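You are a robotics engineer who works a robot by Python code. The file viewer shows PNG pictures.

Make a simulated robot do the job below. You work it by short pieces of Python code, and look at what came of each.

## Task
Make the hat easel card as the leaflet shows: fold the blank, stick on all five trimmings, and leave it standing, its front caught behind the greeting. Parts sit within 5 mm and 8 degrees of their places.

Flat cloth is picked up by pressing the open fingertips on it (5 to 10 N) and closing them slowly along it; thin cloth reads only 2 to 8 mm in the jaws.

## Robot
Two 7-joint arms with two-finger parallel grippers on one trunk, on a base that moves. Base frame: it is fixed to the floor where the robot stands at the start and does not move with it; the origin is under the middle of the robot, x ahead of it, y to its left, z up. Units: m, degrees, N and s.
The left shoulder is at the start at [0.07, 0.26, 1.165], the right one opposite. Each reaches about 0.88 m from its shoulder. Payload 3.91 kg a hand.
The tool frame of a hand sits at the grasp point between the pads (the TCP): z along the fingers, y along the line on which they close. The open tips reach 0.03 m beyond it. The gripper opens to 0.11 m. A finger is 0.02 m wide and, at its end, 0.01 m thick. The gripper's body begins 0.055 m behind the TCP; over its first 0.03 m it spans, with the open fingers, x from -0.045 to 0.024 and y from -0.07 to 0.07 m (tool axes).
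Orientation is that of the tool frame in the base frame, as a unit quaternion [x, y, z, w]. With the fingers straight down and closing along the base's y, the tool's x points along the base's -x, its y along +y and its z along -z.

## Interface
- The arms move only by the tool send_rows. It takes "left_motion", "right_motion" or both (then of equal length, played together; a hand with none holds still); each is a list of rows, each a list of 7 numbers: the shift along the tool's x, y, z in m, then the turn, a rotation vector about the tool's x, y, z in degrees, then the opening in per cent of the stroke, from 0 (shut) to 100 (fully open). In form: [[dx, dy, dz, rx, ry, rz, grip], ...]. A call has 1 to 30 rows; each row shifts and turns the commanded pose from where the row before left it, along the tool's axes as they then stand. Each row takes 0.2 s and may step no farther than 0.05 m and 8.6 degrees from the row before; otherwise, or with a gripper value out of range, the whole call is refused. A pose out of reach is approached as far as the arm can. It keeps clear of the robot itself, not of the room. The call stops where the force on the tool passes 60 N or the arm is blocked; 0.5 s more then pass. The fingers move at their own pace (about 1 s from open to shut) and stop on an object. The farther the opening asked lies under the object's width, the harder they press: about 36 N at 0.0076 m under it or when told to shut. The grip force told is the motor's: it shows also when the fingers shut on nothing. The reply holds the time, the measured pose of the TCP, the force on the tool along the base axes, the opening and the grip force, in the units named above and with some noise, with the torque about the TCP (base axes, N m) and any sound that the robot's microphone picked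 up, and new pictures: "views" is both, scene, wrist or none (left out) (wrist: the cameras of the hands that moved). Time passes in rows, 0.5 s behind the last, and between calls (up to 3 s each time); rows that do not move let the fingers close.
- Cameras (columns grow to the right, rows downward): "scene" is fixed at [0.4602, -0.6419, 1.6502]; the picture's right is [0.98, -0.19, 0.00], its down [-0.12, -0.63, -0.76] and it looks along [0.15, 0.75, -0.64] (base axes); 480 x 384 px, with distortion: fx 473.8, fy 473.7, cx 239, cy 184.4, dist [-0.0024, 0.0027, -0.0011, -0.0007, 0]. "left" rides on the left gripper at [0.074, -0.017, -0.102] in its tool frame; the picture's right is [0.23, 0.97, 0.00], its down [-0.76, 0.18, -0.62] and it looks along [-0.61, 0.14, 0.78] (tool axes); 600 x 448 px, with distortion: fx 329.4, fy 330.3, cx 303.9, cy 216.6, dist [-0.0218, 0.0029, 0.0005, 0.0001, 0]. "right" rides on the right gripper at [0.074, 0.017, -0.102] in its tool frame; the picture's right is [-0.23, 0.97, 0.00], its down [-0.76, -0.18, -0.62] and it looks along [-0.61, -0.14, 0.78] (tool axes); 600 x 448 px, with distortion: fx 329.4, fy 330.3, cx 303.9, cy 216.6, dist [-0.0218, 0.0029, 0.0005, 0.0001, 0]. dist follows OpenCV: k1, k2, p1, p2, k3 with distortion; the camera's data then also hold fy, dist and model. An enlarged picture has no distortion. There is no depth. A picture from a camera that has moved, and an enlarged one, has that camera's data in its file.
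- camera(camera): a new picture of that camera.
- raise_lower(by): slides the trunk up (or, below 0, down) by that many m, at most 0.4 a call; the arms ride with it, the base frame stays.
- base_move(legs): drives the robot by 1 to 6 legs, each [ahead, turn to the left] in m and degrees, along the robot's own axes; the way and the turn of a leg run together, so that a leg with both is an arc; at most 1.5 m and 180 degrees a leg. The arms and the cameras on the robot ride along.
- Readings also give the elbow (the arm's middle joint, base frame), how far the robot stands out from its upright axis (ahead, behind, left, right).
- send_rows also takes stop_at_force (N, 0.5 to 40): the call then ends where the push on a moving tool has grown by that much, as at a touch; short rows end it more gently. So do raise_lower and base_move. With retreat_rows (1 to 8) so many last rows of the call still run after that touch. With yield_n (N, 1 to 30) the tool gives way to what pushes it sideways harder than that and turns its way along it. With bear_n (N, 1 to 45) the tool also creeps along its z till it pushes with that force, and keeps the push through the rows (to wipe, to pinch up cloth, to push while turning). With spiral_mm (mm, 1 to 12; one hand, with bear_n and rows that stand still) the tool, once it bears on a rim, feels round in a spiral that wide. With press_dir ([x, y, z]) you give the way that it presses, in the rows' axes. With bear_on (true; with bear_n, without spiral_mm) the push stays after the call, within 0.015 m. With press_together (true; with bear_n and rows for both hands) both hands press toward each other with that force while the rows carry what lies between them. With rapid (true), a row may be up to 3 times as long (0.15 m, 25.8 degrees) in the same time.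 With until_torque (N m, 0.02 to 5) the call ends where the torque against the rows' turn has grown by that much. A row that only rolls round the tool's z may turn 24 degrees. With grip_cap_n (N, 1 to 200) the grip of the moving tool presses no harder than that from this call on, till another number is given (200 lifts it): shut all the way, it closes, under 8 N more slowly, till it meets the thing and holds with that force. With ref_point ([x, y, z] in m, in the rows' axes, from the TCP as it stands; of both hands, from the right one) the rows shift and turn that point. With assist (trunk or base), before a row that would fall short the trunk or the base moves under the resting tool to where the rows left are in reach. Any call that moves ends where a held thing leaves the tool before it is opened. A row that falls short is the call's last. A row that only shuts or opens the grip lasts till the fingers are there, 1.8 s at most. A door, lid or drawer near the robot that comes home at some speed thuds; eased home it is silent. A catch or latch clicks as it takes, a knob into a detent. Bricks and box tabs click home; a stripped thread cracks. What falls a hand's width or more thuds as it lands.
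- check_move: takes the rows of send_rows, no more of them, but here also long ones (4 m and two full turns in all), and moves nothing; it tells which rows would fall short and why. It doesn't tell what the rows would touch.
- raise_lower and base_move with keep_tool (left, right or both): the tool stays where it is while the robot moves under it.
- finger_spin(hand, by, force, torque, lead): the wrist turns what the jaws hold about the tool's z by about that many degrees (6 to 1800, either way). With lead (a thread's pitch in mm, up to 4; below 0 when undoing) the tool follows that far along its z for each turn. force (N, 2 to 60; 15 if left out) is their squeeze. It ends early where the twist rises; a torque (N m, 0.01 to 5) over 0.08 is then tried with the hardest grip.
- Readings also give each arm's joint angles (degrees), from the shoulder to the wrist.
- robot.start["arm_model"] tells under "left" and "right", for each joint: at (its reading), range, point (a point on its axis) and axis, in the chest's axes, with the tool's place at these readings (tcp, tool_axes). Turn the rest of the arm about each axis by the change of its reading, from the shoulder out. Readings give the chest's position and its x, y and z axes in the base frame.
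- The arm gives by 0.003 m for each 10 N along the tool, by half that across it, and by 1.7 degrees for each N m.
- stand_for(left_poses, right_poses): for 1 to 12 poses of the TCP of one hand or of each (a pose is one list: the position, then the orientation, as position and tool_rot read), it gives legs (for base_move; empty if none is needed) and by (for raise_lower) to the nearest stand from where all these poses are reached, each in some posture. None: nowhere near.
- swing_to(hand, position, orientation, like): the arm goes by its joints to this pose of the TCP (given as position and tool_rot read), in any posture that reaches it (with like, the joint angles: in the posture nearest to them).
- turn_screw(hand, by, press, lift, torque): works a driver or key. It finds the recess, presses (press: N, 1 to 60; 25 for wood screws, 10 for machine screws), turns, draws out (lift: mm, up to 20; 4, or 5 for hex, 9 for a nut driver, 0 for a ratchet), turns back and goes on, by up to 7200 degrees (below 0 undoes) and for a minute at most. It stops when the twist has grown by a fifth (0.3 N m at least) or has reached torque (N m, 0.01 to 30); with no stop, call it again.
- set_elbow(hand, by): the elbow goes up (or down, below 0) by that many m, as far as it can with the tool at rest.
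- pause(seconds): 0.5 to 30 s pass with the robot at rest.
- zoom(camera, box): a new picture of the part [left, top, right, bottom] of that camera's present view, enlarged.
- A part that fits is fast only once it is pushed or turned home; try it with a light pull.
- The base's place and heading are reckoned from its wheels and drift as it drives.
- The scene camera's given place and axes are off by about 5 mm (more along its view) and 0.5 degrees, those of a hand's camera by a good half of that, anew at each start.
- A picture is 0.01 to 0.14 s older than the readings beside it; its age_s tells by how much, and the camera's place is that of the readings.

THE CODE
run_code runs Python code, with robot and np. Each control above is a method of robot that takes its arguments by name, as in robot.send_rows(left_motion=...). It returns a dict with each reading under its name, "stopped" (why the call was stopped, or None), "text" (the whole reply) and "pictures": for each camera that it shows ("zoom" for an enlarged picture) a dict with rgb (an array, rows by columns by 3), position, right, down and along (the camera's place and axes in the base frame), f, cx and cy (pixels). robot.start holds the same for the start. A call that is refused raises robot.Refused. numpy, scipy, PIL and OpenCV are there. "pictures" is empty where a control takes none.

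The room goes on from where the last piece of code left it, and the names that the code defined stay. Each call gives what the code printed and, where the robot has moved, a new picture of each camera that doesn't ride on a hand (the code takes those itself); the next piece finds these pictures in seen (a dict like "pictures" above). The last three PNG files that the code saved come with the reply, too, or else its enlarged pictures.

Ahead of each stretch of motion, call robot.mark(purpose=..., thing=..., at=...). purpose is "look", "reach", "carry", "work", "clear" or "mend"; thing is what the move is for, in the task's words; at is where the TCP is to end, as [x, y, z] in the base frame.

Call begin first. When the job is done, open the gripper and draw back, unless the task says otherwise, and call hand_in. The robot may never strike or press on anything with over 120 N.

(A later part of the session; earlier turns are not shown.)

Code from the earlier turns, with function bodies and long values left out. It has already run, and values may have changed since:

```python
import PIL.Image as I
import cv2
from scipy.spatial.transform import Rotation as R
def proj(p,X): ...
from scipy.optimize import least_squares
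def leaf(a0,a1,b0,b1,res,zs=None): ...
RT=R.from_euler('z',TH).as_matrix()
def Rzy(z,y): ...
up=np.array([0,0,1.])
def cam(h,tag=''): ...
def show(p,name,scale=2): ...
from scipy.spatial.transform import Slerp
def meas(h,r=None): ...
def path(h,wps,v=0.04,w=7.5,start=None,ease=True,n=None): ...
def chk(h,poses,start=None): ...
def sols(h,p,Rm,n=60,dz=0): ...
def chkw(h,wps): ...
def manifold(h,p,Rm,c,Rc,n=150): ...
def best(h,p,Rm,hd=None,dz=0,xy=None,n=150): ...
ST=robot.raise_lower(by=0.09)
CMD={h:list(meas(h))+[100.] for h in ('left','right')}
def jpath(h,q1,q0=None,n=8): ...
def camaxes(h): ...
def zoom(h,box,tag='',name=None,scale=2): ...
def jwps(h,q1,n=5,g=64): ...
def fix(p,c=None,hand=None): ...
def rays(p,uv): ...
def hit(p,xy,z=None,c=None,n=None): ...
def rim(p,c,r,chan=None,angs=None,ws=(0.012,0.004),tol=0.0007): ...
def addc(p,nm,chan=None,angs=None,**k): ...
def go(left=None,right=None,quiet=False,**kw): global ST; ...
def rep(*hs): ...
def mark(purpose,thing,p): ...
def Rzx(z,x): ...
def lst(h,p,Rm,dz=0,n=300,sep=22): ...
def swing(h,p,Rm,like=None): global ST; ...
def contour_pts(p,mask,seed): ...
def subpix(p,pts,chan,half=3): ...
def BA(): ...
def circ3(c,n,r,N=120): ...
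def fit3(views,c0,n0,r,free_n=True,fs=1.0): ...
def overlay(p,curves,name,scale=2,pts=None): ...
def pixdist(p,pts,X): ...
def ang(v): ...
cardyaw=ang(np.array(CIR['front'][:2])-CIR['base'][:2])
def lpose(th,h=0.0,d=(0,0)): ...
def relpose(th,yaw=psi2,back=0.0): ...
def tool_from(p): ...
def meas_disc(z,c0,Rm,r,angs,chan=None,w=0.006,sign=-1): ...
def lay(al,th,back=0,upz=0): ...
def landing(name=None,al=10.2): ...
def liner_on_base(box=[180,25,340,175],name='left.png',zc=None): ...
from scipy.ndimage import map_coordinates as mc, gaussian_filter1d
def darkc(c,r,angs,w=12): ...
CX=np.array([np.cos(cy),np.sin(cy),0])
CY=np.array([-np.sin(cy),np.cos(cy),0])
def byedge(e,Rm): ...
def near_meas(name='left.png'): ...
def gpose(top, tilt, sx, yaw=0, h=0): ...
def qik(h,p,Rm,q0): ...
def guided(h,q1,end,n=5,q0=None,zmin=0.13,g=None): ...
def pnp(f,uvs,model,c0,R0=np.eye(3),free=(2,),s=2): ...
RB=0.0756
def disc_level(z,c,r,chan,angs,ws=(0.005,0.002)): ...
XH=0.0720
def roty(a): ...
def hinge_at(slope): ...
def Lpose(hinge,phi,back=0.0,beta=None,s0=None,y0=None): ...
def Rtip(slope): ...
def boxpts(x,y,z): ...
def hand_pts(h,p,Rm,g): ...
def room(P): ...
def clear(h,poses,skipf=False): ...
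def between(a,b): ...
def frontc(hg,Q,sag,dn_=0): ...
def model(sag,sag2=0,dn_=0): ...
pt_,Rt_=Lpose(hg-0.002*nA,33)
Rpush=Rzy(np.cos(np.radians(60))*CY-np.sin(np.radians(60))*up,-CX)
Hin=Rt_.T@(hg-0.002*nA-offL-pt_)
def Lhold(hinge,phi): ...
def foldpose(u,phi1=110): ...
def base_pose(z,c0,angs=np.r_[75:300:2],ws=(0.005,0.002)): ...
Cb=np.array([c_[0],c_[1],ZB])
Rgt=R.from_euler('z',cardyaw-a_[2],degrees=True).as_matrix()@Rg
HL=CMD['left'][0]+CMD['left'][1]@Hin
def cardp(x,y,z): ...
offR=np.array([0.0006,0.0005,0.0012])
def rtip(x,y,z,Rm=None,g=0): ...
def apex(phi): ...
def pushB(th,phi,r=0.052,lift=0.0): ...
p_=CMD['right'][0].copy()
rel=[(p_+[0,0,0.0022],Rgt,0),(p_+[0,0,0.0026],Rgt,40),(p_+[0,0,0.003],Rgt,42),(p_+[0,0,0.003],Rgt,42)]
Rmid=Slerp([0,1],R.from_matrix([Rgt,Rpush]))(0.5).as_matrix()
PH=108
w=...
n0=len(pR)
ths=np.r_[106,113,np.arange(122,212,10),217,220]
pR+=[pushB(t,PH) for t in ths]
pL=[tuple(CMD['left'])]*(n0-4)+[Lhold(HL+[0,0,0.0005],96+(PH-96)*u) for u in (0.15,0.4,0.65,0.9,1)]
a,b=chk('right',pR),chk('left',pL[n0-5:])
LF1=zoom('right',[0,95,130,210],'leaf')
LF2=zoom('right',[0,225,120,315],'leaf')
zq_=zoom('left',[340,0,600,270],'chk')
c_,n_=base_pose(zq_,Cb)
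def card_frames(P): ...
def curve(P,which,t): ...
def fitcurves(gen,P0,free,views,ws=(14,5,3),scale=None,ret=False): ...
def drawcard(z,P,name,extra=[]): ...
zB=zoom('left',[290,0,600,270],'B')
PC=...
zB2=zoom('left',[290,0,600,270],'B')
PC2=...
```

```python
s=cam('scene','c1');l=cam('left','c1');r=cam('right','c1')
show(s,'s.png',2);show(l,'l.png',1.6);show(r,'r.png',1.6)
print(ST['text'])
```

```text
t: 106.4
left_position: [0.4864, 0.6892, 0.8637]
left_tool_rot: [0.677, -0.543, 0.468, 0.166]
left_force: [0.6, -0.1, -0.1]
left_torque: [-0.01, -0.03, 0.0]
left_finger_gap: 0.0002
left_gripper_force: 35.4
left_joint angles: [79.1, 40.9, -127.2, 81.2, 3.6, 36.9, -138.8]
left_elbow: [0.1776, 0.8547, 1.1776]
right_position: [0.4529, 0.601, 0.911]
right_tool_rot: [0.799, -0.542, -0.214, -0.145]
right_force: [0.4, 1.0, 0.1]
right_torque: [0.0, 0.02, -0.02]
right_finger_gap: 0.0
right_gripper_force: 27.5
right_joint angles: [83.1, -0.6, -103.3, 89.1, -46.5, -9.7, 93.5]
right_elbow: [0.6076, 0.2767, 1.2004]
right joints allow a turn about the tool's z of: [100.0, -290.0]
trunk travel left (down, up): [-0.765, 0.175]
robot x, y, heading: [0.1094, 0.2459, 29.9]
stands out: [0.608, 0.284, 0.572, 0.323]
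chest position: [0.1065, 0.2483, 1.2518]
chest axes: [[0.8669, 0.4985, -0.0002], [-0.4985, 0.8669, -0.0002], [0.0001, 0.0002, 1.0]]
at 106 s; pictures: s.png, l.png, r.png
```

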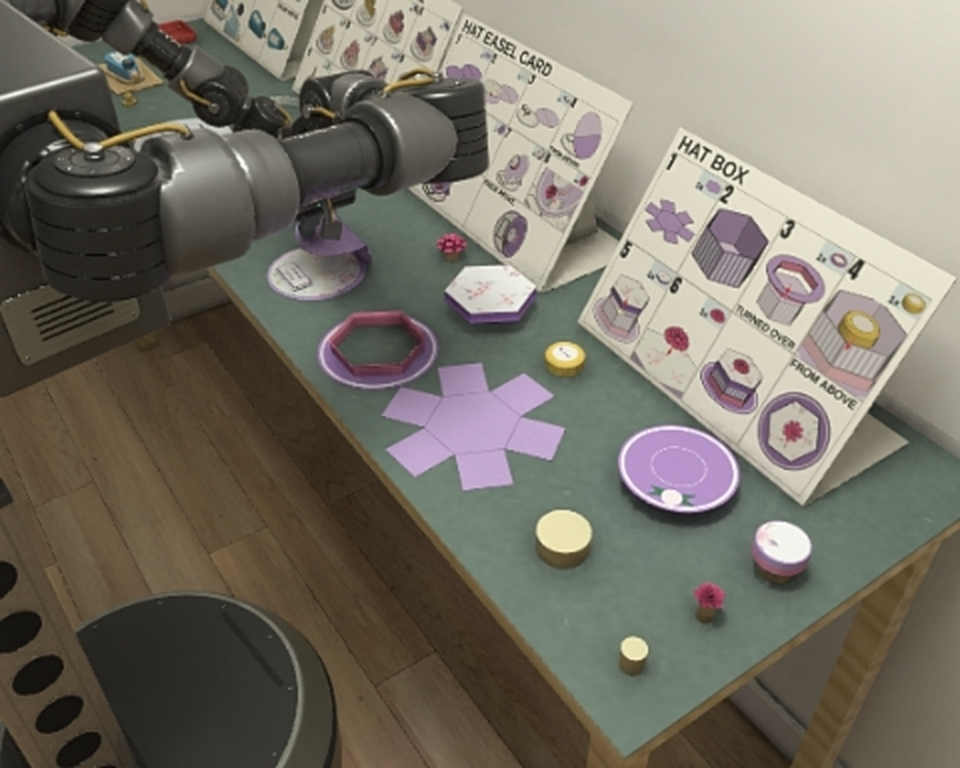

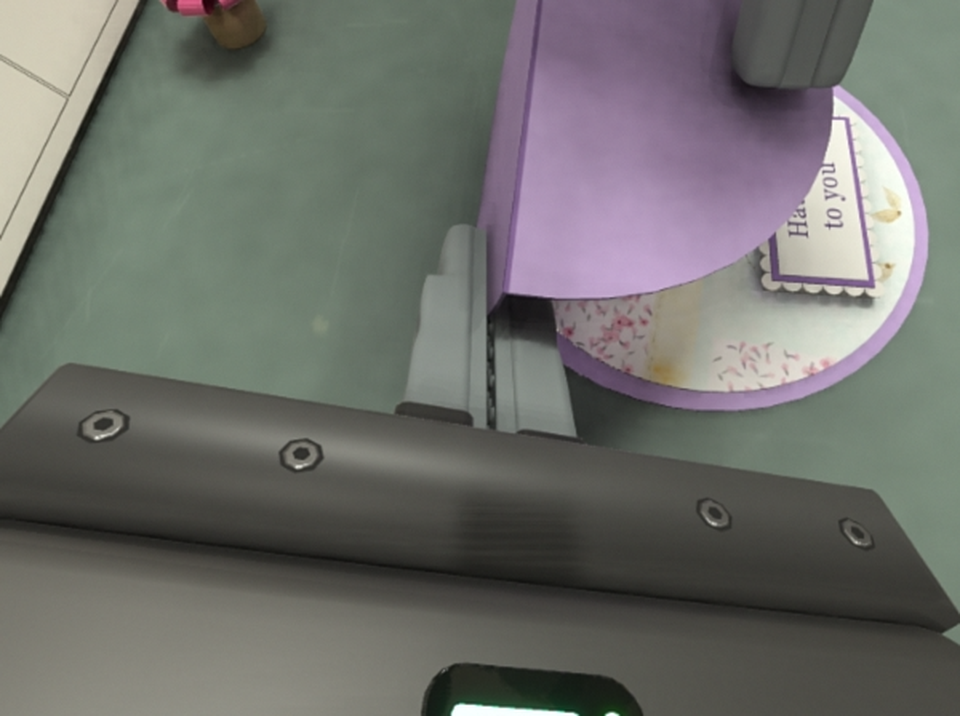

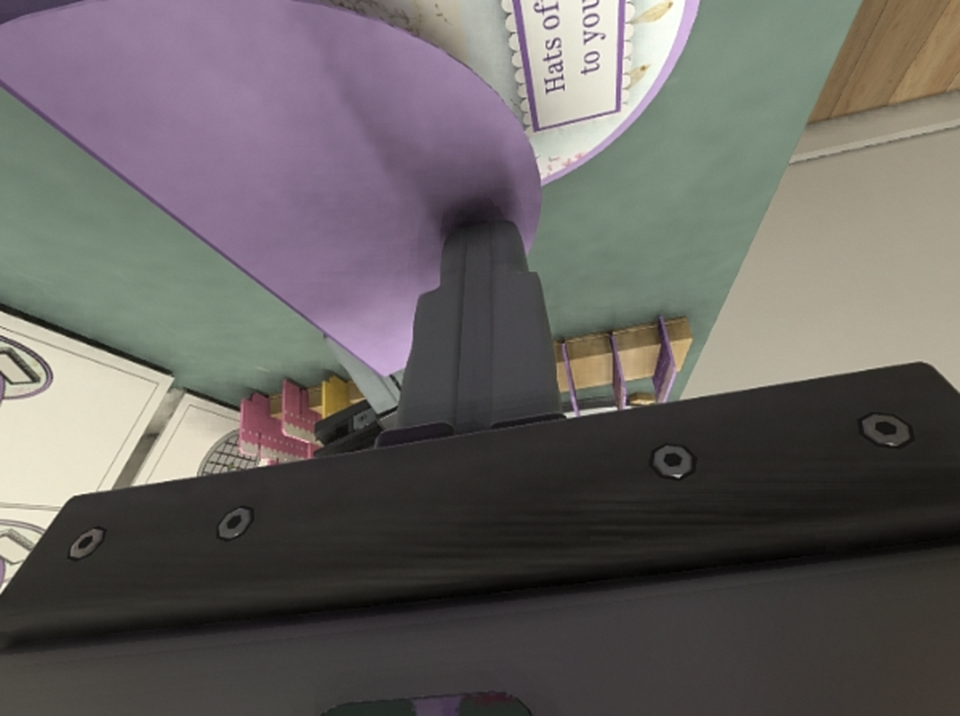

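```python
im=leaf(-0.005,0.345,-0.005,0.27,0.00025)
I.fromarray(np.asarray(im).astype('uint8')).save('leaf.png')
show(LF1,'lf1.png',2);show(LF2,'lf2.png',2)
```

```text
at 106 s; pictures: leaf.png, lf1.png, lf2.png
```

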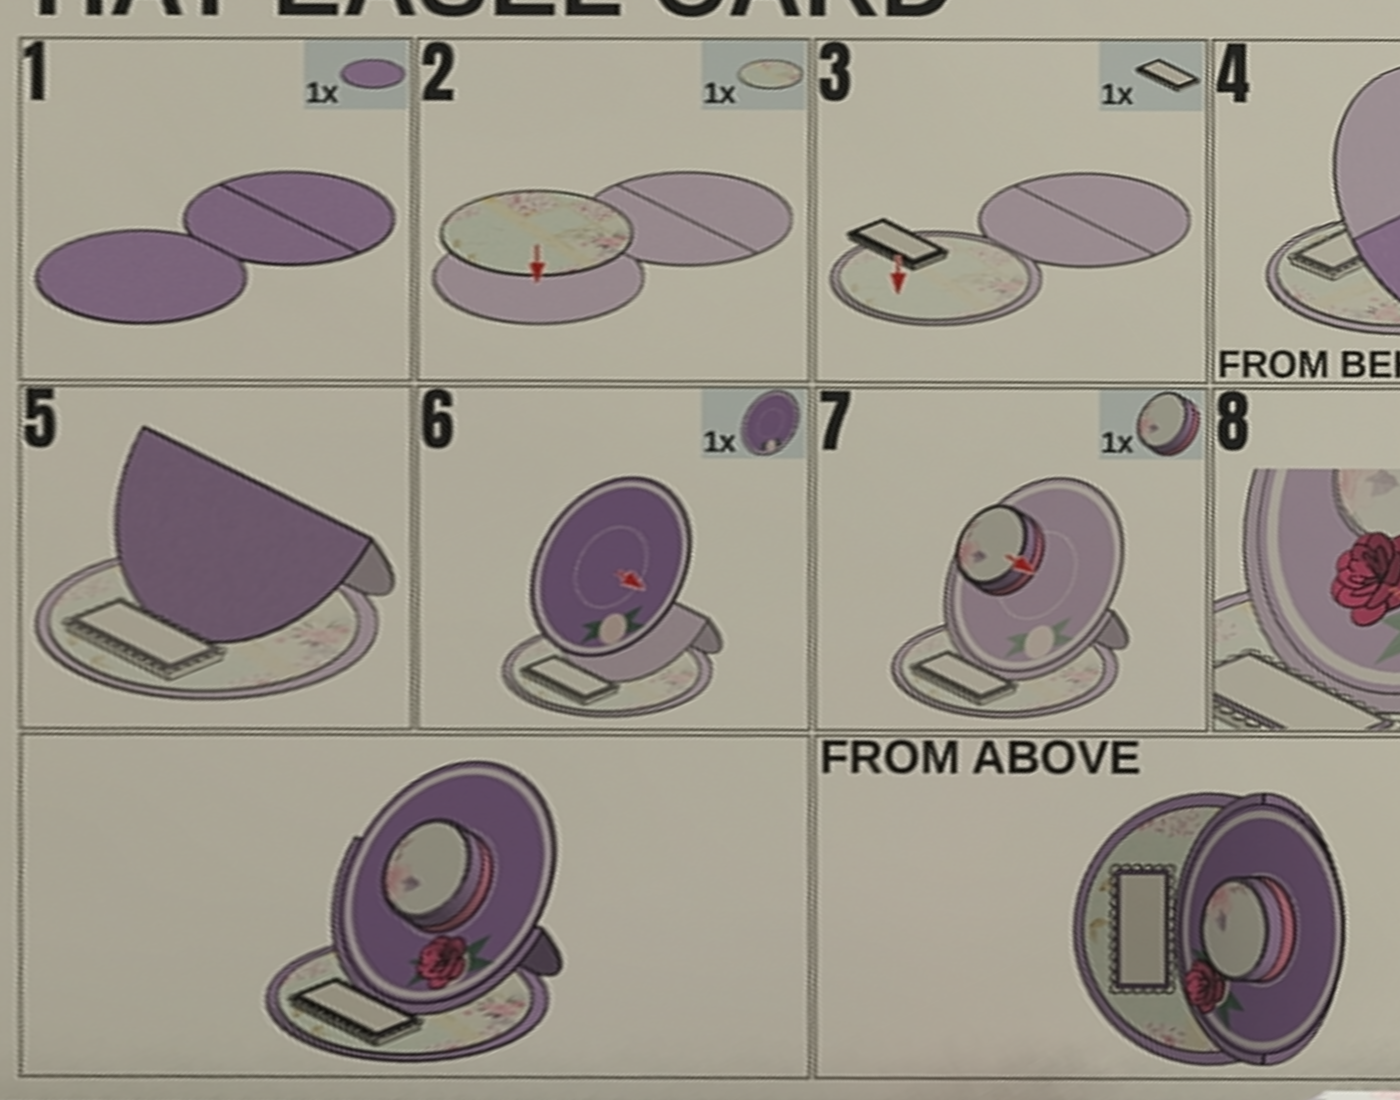

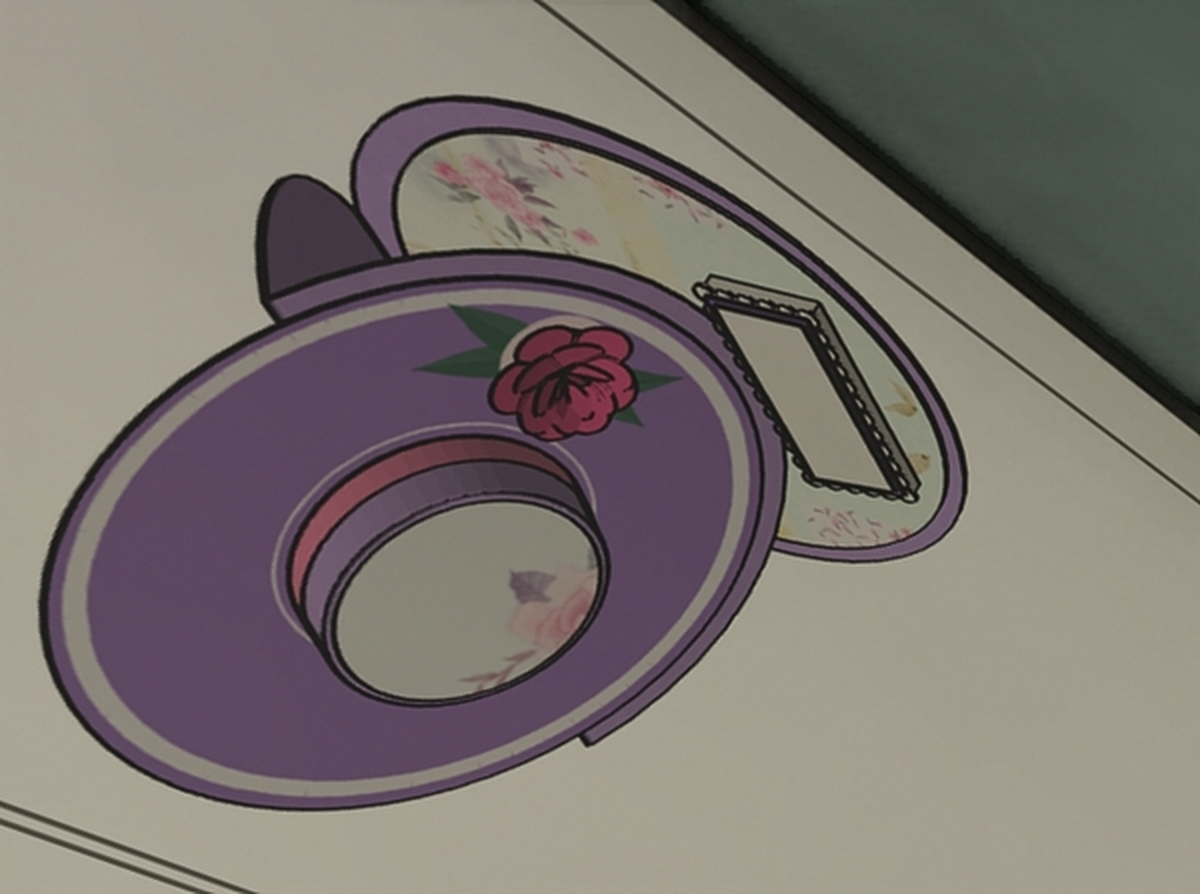

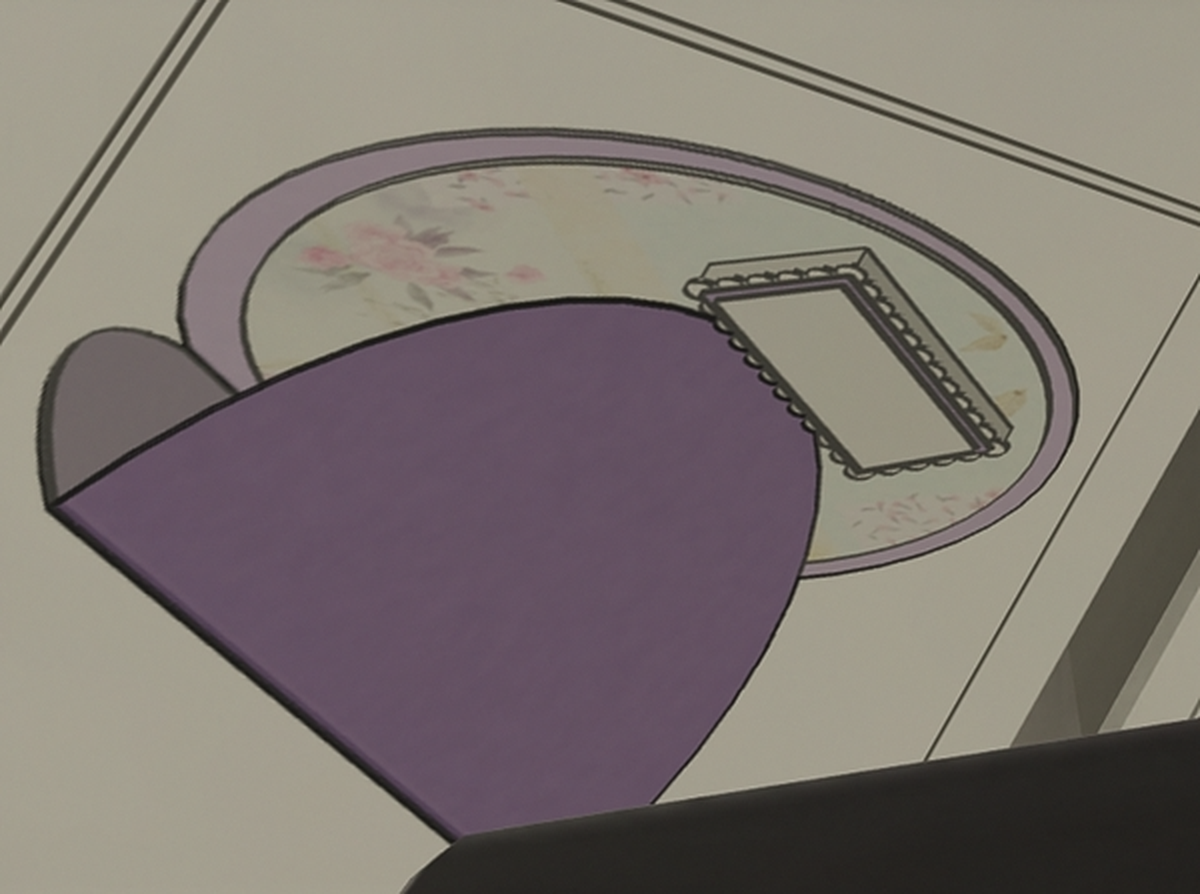

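```python
zl=zoom('left',[270,0,600,270],'f1');zr=zoom('right',[0,0,450,260],'f1');zs=zoom('scene',[120,90,200,160],'f1')
print(Cb,CX,CY,offR,Hin,Rt_)
P0=np.r_[Cb,-1.4,0,108,87]
P1=fitcurves(curve,P0,[6],[(zl,[('B',np.arange(10,88,2))]),(zr,[('B',np.arange(-88,-5,2))])],ws=(20,6,3))
P1=fitcurves(curve,P1,[0,1,2,5,6],[(zl,[('B',np.arange(10,88,2)),('base',np.arange(95,200,2))]),(zr,[('B',np.arange(-88,-5,2)),('base',np.arange(135,178,2))])],ws=(6,3,3))
drawcard(zl,P1,'a.png');drawcard(zr,P1,'b.png');drawcard(zs,P1,'c.png')
```

```text
[ 0.6565  0.3741 -0.0079] [ 0.9997 -0.024   0.    ] [0.024  0.9997 0.    ] [0.0006 0.0005 0.0012] [ 0.0004 -0.      0.0816] [[ 0.6983 -0.5445 -0.4647]
 [-0.5468  0.0131 -0.8371]
 [ 0.4619  0.8387 -0.2886]]
fit [  0.6565   0.3741  -0.0079  -1.4      0.     108.      83.928 ] n 58 median px 1.95, inliers 0.29
fit [  0.6551   0.3731  -0.0096  -1.4      0.     106.0169  84.6655] n 148 median px 0.37, inliers 0.78
at 106 s; pictures: a.png, b.png, c.png
```

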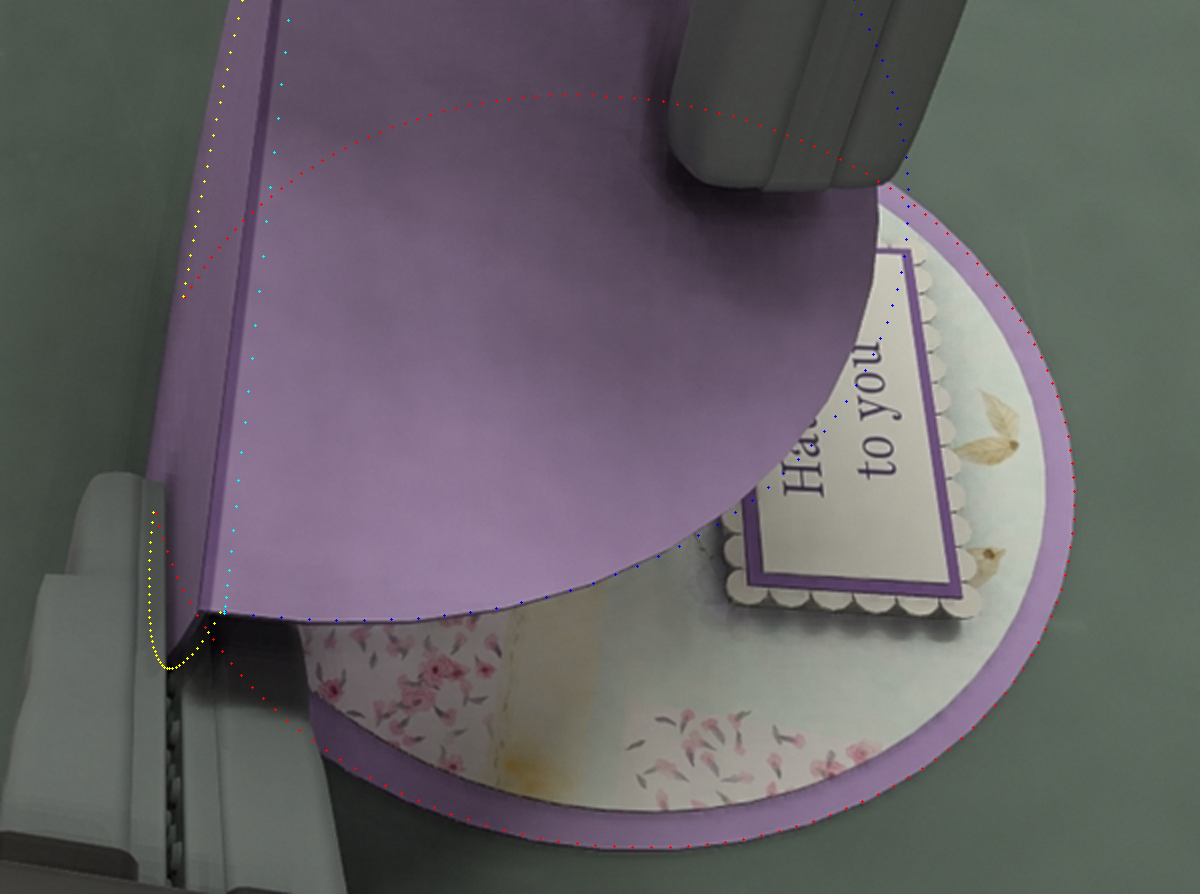

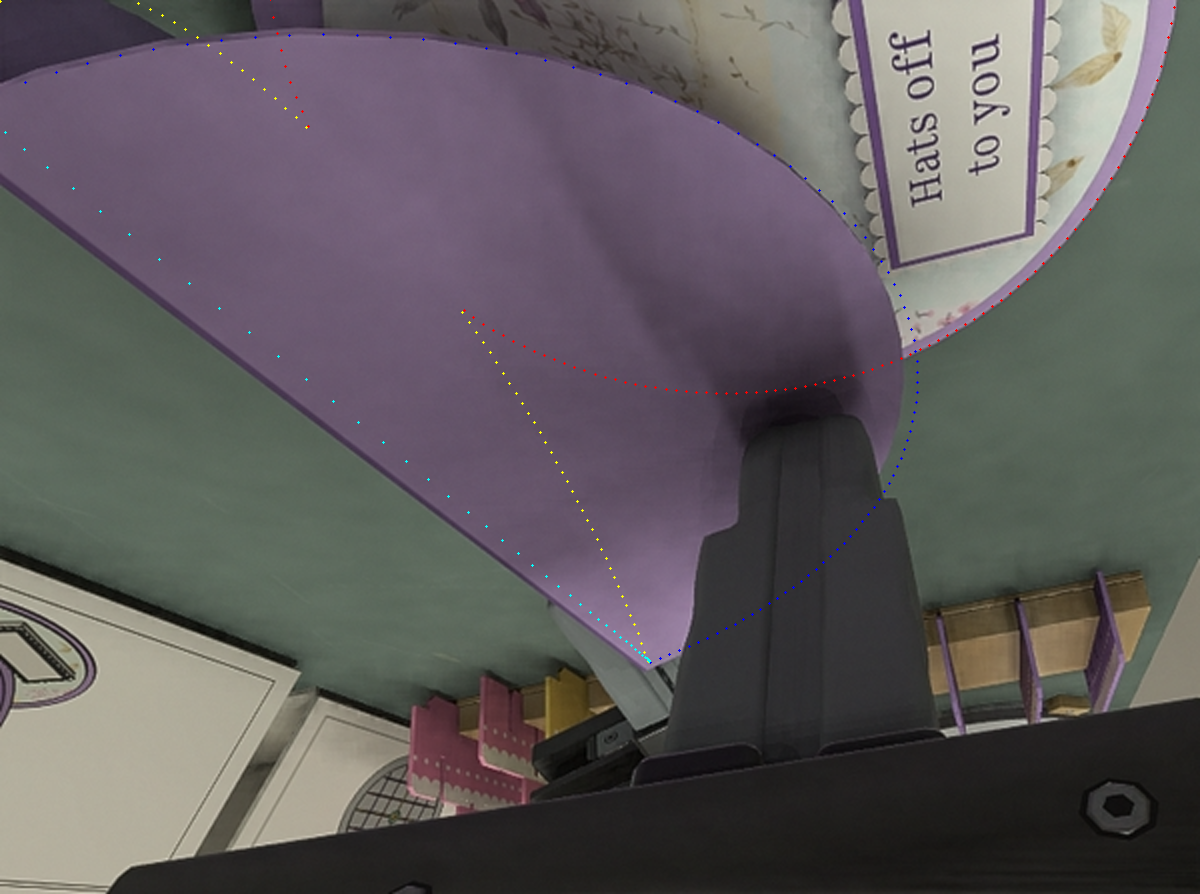

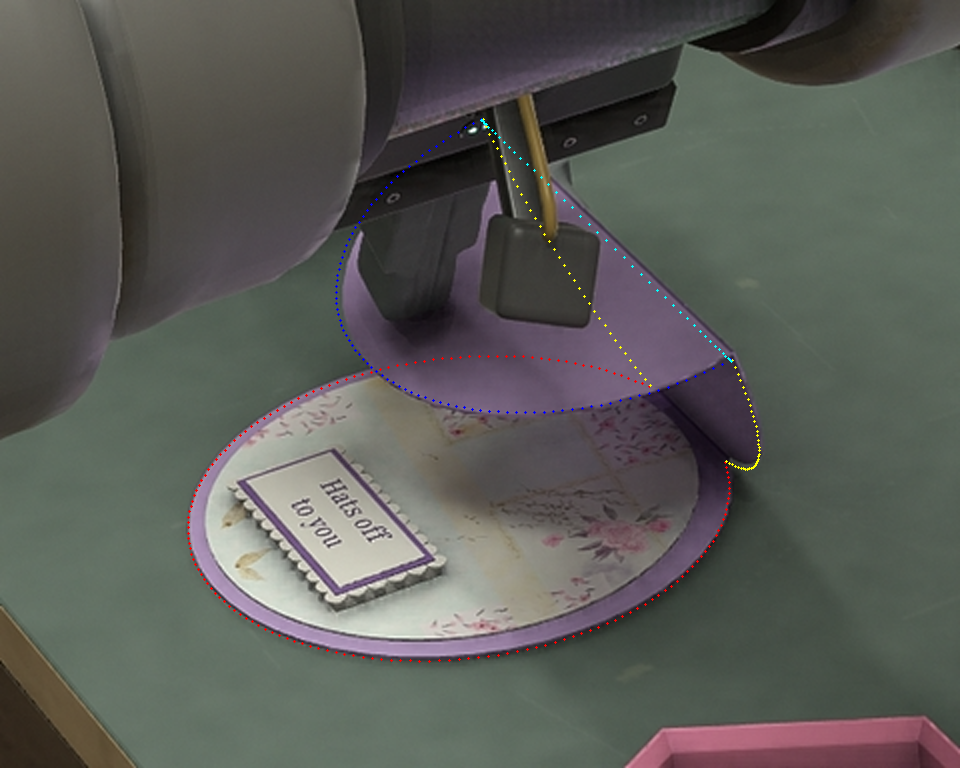

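```python
V=[(zl,[('B',np.arange(10,88,2)),('base',np.arange(95,200,2)),('ridge',np.arange(-10,70,3))]),(zr,[('B',np.arange(-80,-5,2)),('base',np.arange(135,178,2)),('ridge',np.arange(-60,60,3))])]
P2=P1.copy();P2[3]=-2.5;P2[5]=104;P2[6]=86.5
P2=fitcurves(curve,P2,[0,1,2,3,5,6],V,ws=(14,8,4,3))
drawcard(zl,P2,'a.png');drawcard(zr,P2,'b.png');drawcard(zs,P2,'c.png')
print(CMD['left'][1],meas('left'))
```

```text
fit [  0.6554   0.3732  -0.0091  -1.4934   0.     105.3636  88.2601] n 199 median px 0.29, inliers 0.86
[[-0.2578 -0.957   0.1328]
 [-0.5239  0.023  -0.8515]
 [ 0.8119 -0.289  -0.5073]] (array([0.7186, 0.4419, 0.0337]), array([[-0.2542, -0.9586,  0.128 ],
       [-0.5221,  0.0246, -0.8526],
       [ 0.8141, -0.2836, -0.5067]]))
at 106 s; pictures: a.png, b.png, c.png
```

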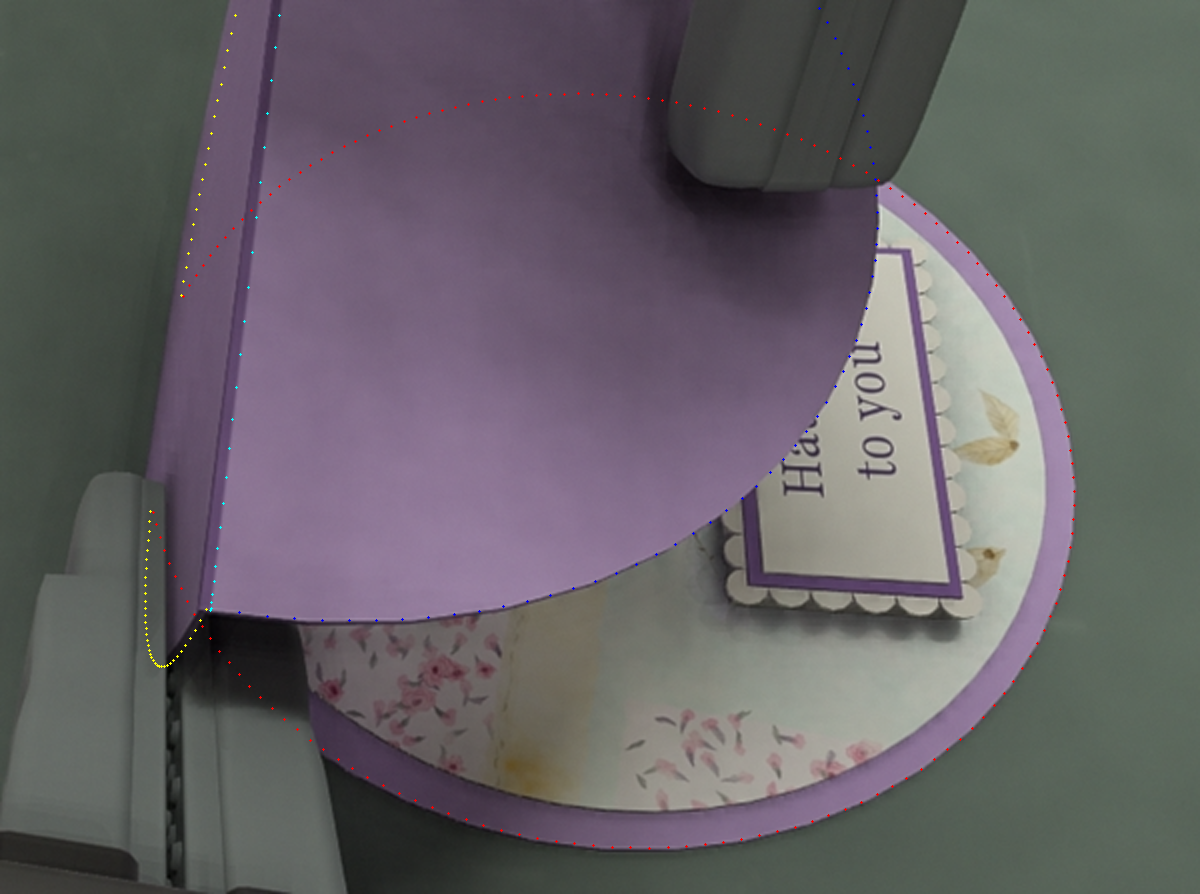

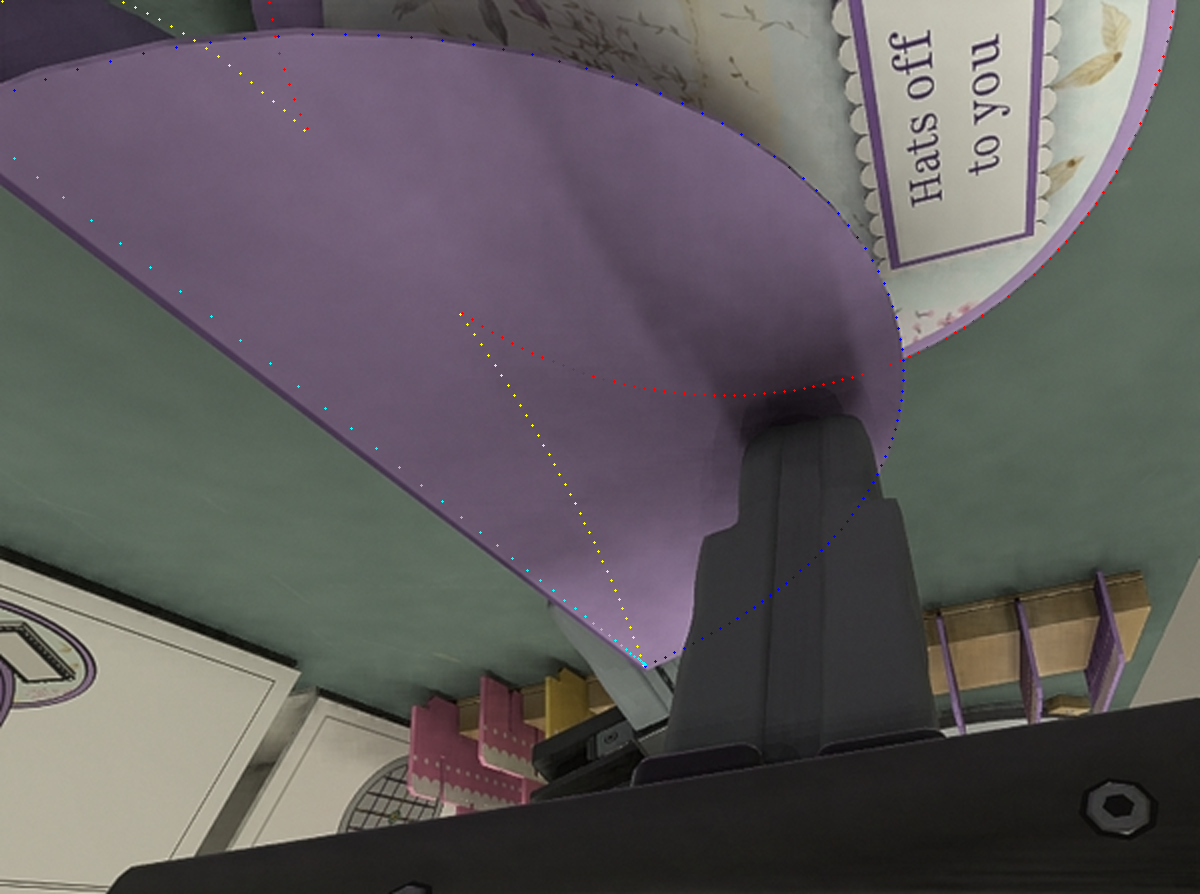

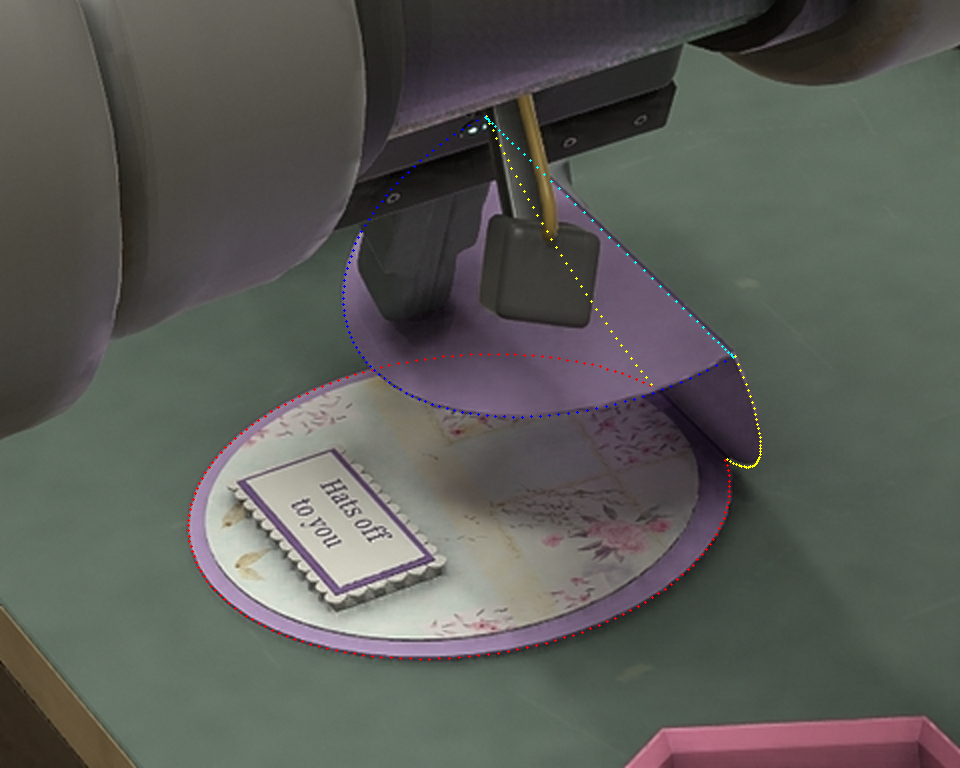

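```python
Cb=np.array([0.6557,0.3734,-0.0079])
LP=[Lhold(HL+[0,0,0.0005],ph) for ph in (108,108,109,111,113,115,117,119,120,120,120)]
RP=path('right',[rtip(0.010,0.005,0.076),rtip(0.038,0.0,0.077),rtip(0.042,0.0,0.0725)],n=11)
print(clear('left',LP),clear('right',RP),between(LP[-1],RP[-1]))
print(chk('left',LP));print(chk('right',RP))
print(CMD['left'][0],LP[0][0],[np.round(p[0],4) for p in RP])
```

```text
{'f-table': (10, 8), 'h-table': (8, 8), 'h-rack': (18, 8), 'w-rack': (20, 0)} {} 52
every row is in reach
every row is in reach
[0.7182 0.4424 0.0327] [0.7174 0.4425 0.0325] [array([0.6534, 0.372 , 0.0822]), array([0.6562, 0.3687, 0.0865]), array([0.6602, 0.3653, 0.0908]), array([0.6647, 0.3627, 0.0929]), array([0.6707, 0.3608, 0.0933]), array([0.6782, 0.3591, 0.0936]), array([0.6856, 0.3578, 0.0938]), array([0.6914, 0.3571, 0.0939]), array([0.6945, 0.3569, 0.0931]), array([0.6962, 0.3569, 0.0907]), array([0.6967, 0.3569, 0.0894])]
at 106 s; pictures: scene
```

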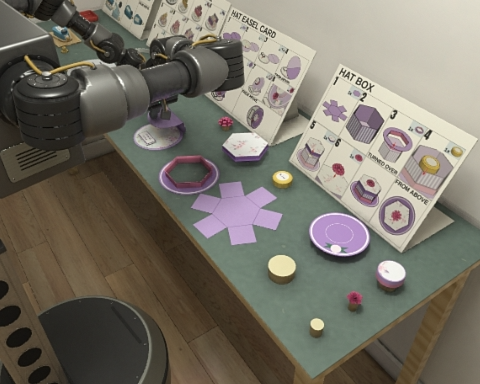

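```python
dL=CMD['left'][0]-LP[0][0];LP=[(p+dL,Rm,g) for p,Rm,g in LP]
mark('work','fold the blank: main crease further',RP[-1][0])
go(left=LP,right=RP)
zl=zoom('left',[240,0,600,270],'f2');zr=zoom('right',[0,0,450,336],'f2')
P3=P2.copy();P3[5]=117.5
for ps in (60,66,72,78,84):
    P3[6]=ps;Q=fitcurves(curve,P3,[6],[(zl,[('B',np.arange(10,88,2))]),(zr,[('B',np.arange(-80,-5,2))])],ws=(14,6,3))
P3[6]=75
drawcard(zl,P3,'a.png');drawcard(zr,P3,'b.png')
```

```text
left p [0.7095 0.4422 0.0296] err mm [-0.6 -0.5  0.5] deg [ 0.  -0.1 -0. ] F [-0.6  0.1  0.5] gap 0.0002 grip 35.9 
   q [76.6, 43.9, -127.6, 85.9, 10.7, 29.6, -150.6] elbow [0.48 0.73 0.34]
right p [0.6975 0.3567 0.0897] err mm [ 0.8 -0.2  0.3] deg [-0.   0.  -0.1] F [-0.3  0.  -0.4] gap 0.0 grip 28.0 
   q [84.3, 1.8, -102.6, 83.8, -46.7, -3.7, 88.1] elbow [ 0.67 -0.01  0.38]
["left joints allow a turn about the tool's z of: [30.0, -360.0]", "right joints allow a turn about the tool's z of: [110.0, -280.0]"]
fit [  0.6554   0.3732  -0.0091  -1.4934   0.     117.5     72.783 ] n 38 median px 0.40, inliers 0.71
fit [  0.6554   0.3732  -0.0091  -1.4934   0.     117.5     72.7921] n 39 median px 0.41, inliers 0.77
fit [  0.6554   0.3732  -0.0091  -1.4934   0.     117.5     72.7616] n 39 median px 0.42, inliers 0.74
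fit [  0.6554   0.3732  -0.0091  -1.4934   0.     117.5     72.7942] n 39 median px 0.37, inliers 0.77
fit [  0.6554   0.3732  -0.0091  -1.4934   0.     117.5     72.7795] n 39 median px 0.38, inliers 0.74
at 109 s; pictures: scene, a.png, b.png
```

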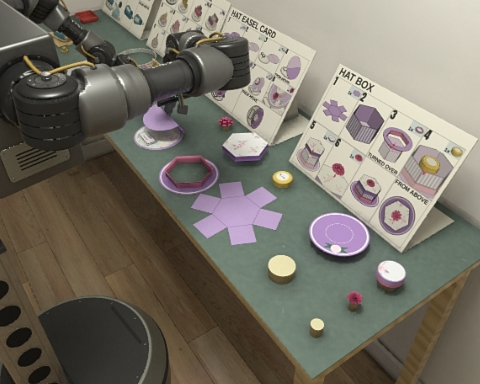

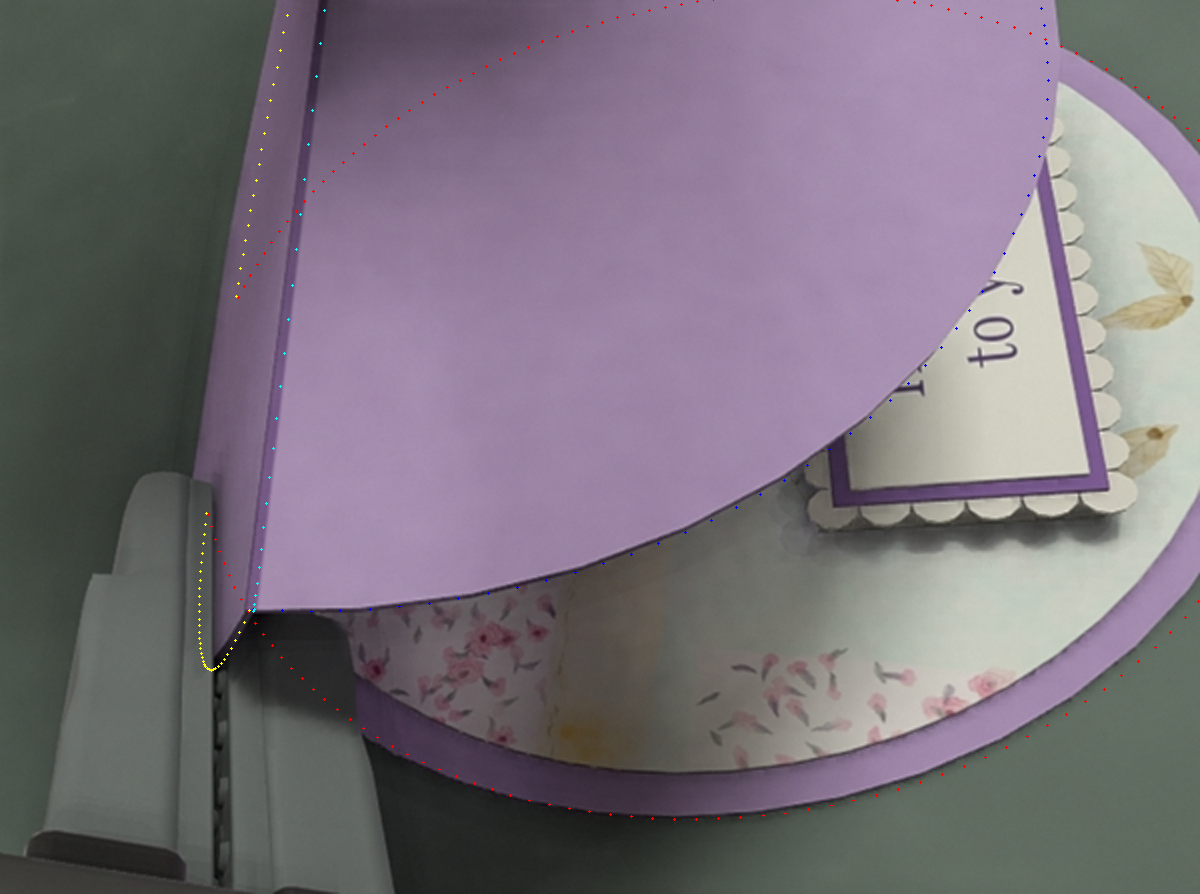

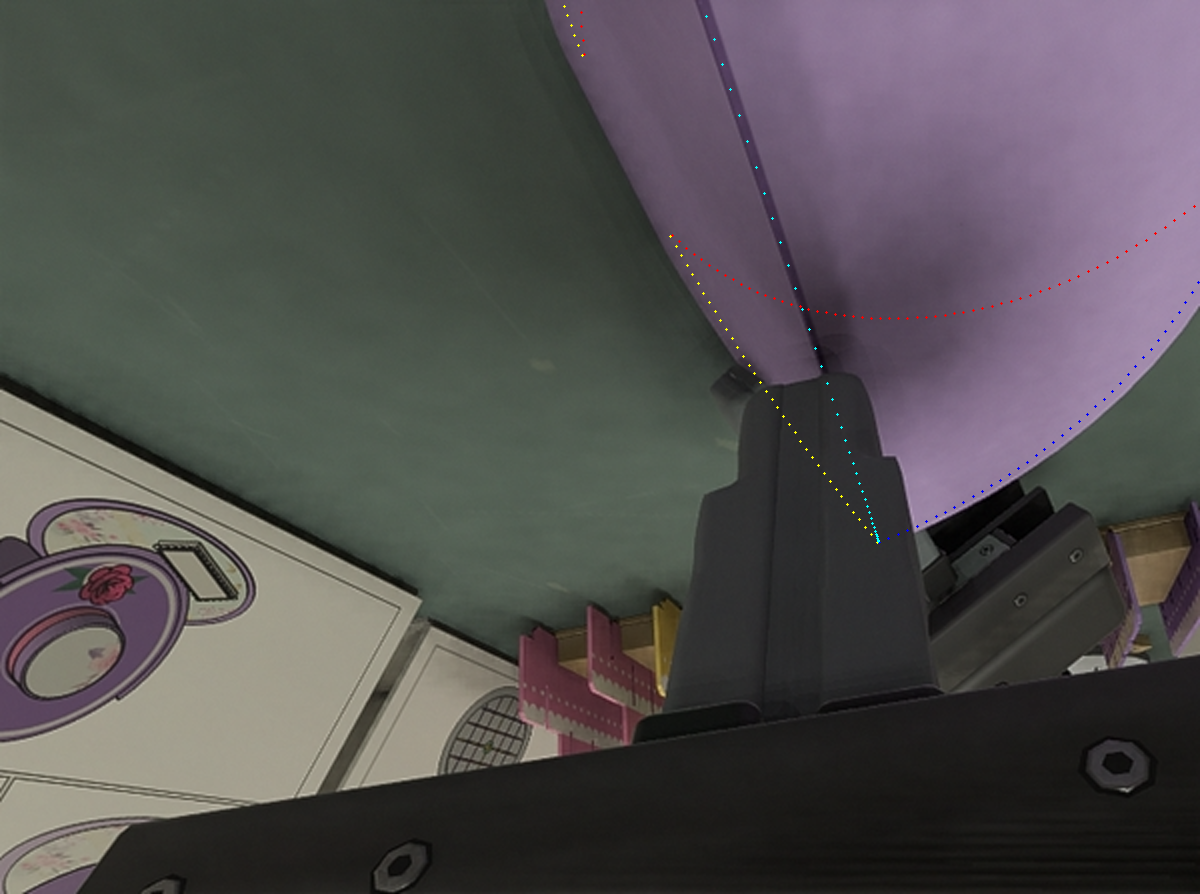

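```python
p,Rm,_=CMD['left']
RLb=Rzy(-CY*np.cos(np.radians(40))-up*np.sin(np.radians(40)),-CX)
offL=np.array([-0.0003,-0.0004,0.0006])
def ltip(x,y,z,Rm=None,g=0):
    Rm=RLb if Rm is None else Rm;return cardp(x,y,z)-0.03*Rm[:,2]-offL,Rm,g
print(RLb.round(2),Rm.round(2))
out=(p-0.048*Rm[:,2],Rm,10)
LP=[(p,Rm,0),(p,Rm,10),(p,Rm,10),(p,Rm,10)]
LP+=path('left',[out,ltip(-0.03,0.092,0.028)],start=LP[-1],v=0.025,w=6)
RP=[rtip(0.042,0,0.0712),rtip(0.042,0,0.0703)]
print(len(LP),clear('left',LP),chk('left',LP))
print([ (RT.T@RT@(q[0]+0.03*q[1][:,2]-Cb)).round(3) for q in LP])
```

```text
[[-0.02 -1.   -0.02]
 [-0.64  0.02 -0.77]
 [ 0.77 -0.   -0.64]] [[-0.44 -0.87  0.24]
 [-0.52  0.02 -0.85]
 [ 0.73 -0.5  -0.46]]
13 {'f-table': (8, 1), 'h-table': (9, 0), 'h-rack': (18, 0), 'w-rack': (22, 4)} every row is in reach
[array([0.062, 0.044, 0.023]), array([0.062, 0.044, 0.023]), array([0.062, 0.044, 0.023]), array([0.062, 0.044, 0.023]), array([0.06 , 0.054, 0.029]), array([0.056, 0.074, 0.04 ]), array([0.048, 0.085, 0.045]), array([0.038, 0.088, 0.044]), array([0.026, 0.09 , 0.042]), array([0.011, 0.091, 0.039]), array([-0.005,  0.092,  0.035]), array([-0.02 ,  0.093,  0.03 ]), array([-0.027,  0.093,  0.027])]
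at 109 s; pictures: scene
```

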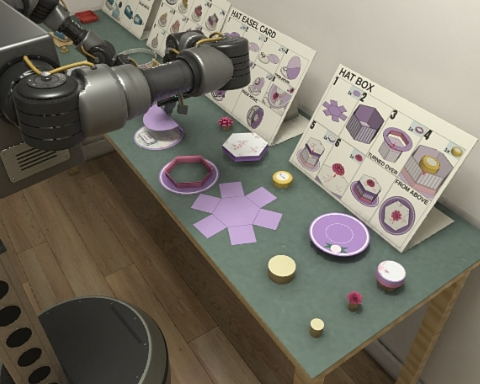

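```python
out=(p-0.056*Rm[:,2],Rm,10)
LP=[(p,Rm,0),(p,Rm,10),(p,Rm,10),(p,Rm,10)]
LP+=path('left',[out,ltip(-0.03,0.096,0.03)],start=LP[-1],v=0.025,w=6)
mark('clear','blank: left hand lets the front go',LP[-1][0])
go(left=LP,right=RP)
zl=zoom('left',[0,0,600,448],'f3');zr=zoom('right',[0,0,450,336],'f3')
P3[6]=73
drawcard(zl,P3,'a.png');drawcard(zr,P3,'b.png')
```

```text
left p [0.6297 0.4939 0.0402] err mm [ 0.8  0.4 -0.6] deg [ 0.1 -0.1 -0.3] F [ 0.7 -0.1 -0.3] gap 0.0001 grip 28.1 
   q [84.7, 51.3, -126.8, 95.0, -18.3, 33.7, -138.0] elbow [0.45 0.76 0.38]
right p [0.6978 0.3565 0.0875] err mm [ 1.1 -0.4  0.3] deg [-0.   0.  -0.1] F [ 0.2 -0.6 -0.3] gap 0.0 grip 27.5 
   q [83.7, 1.8, -102.9, 83.4, -46.2, -4.1, 87.6] elbow [ 0.67 -0.    0.38]
["left joints allow a turn about the tool's z of: [40.0, -330.0]", "right joints allow a turn about the tool's z of: [100.0, -280.0]"]
at 112 s; pictures: scene, a.png, b.png
```

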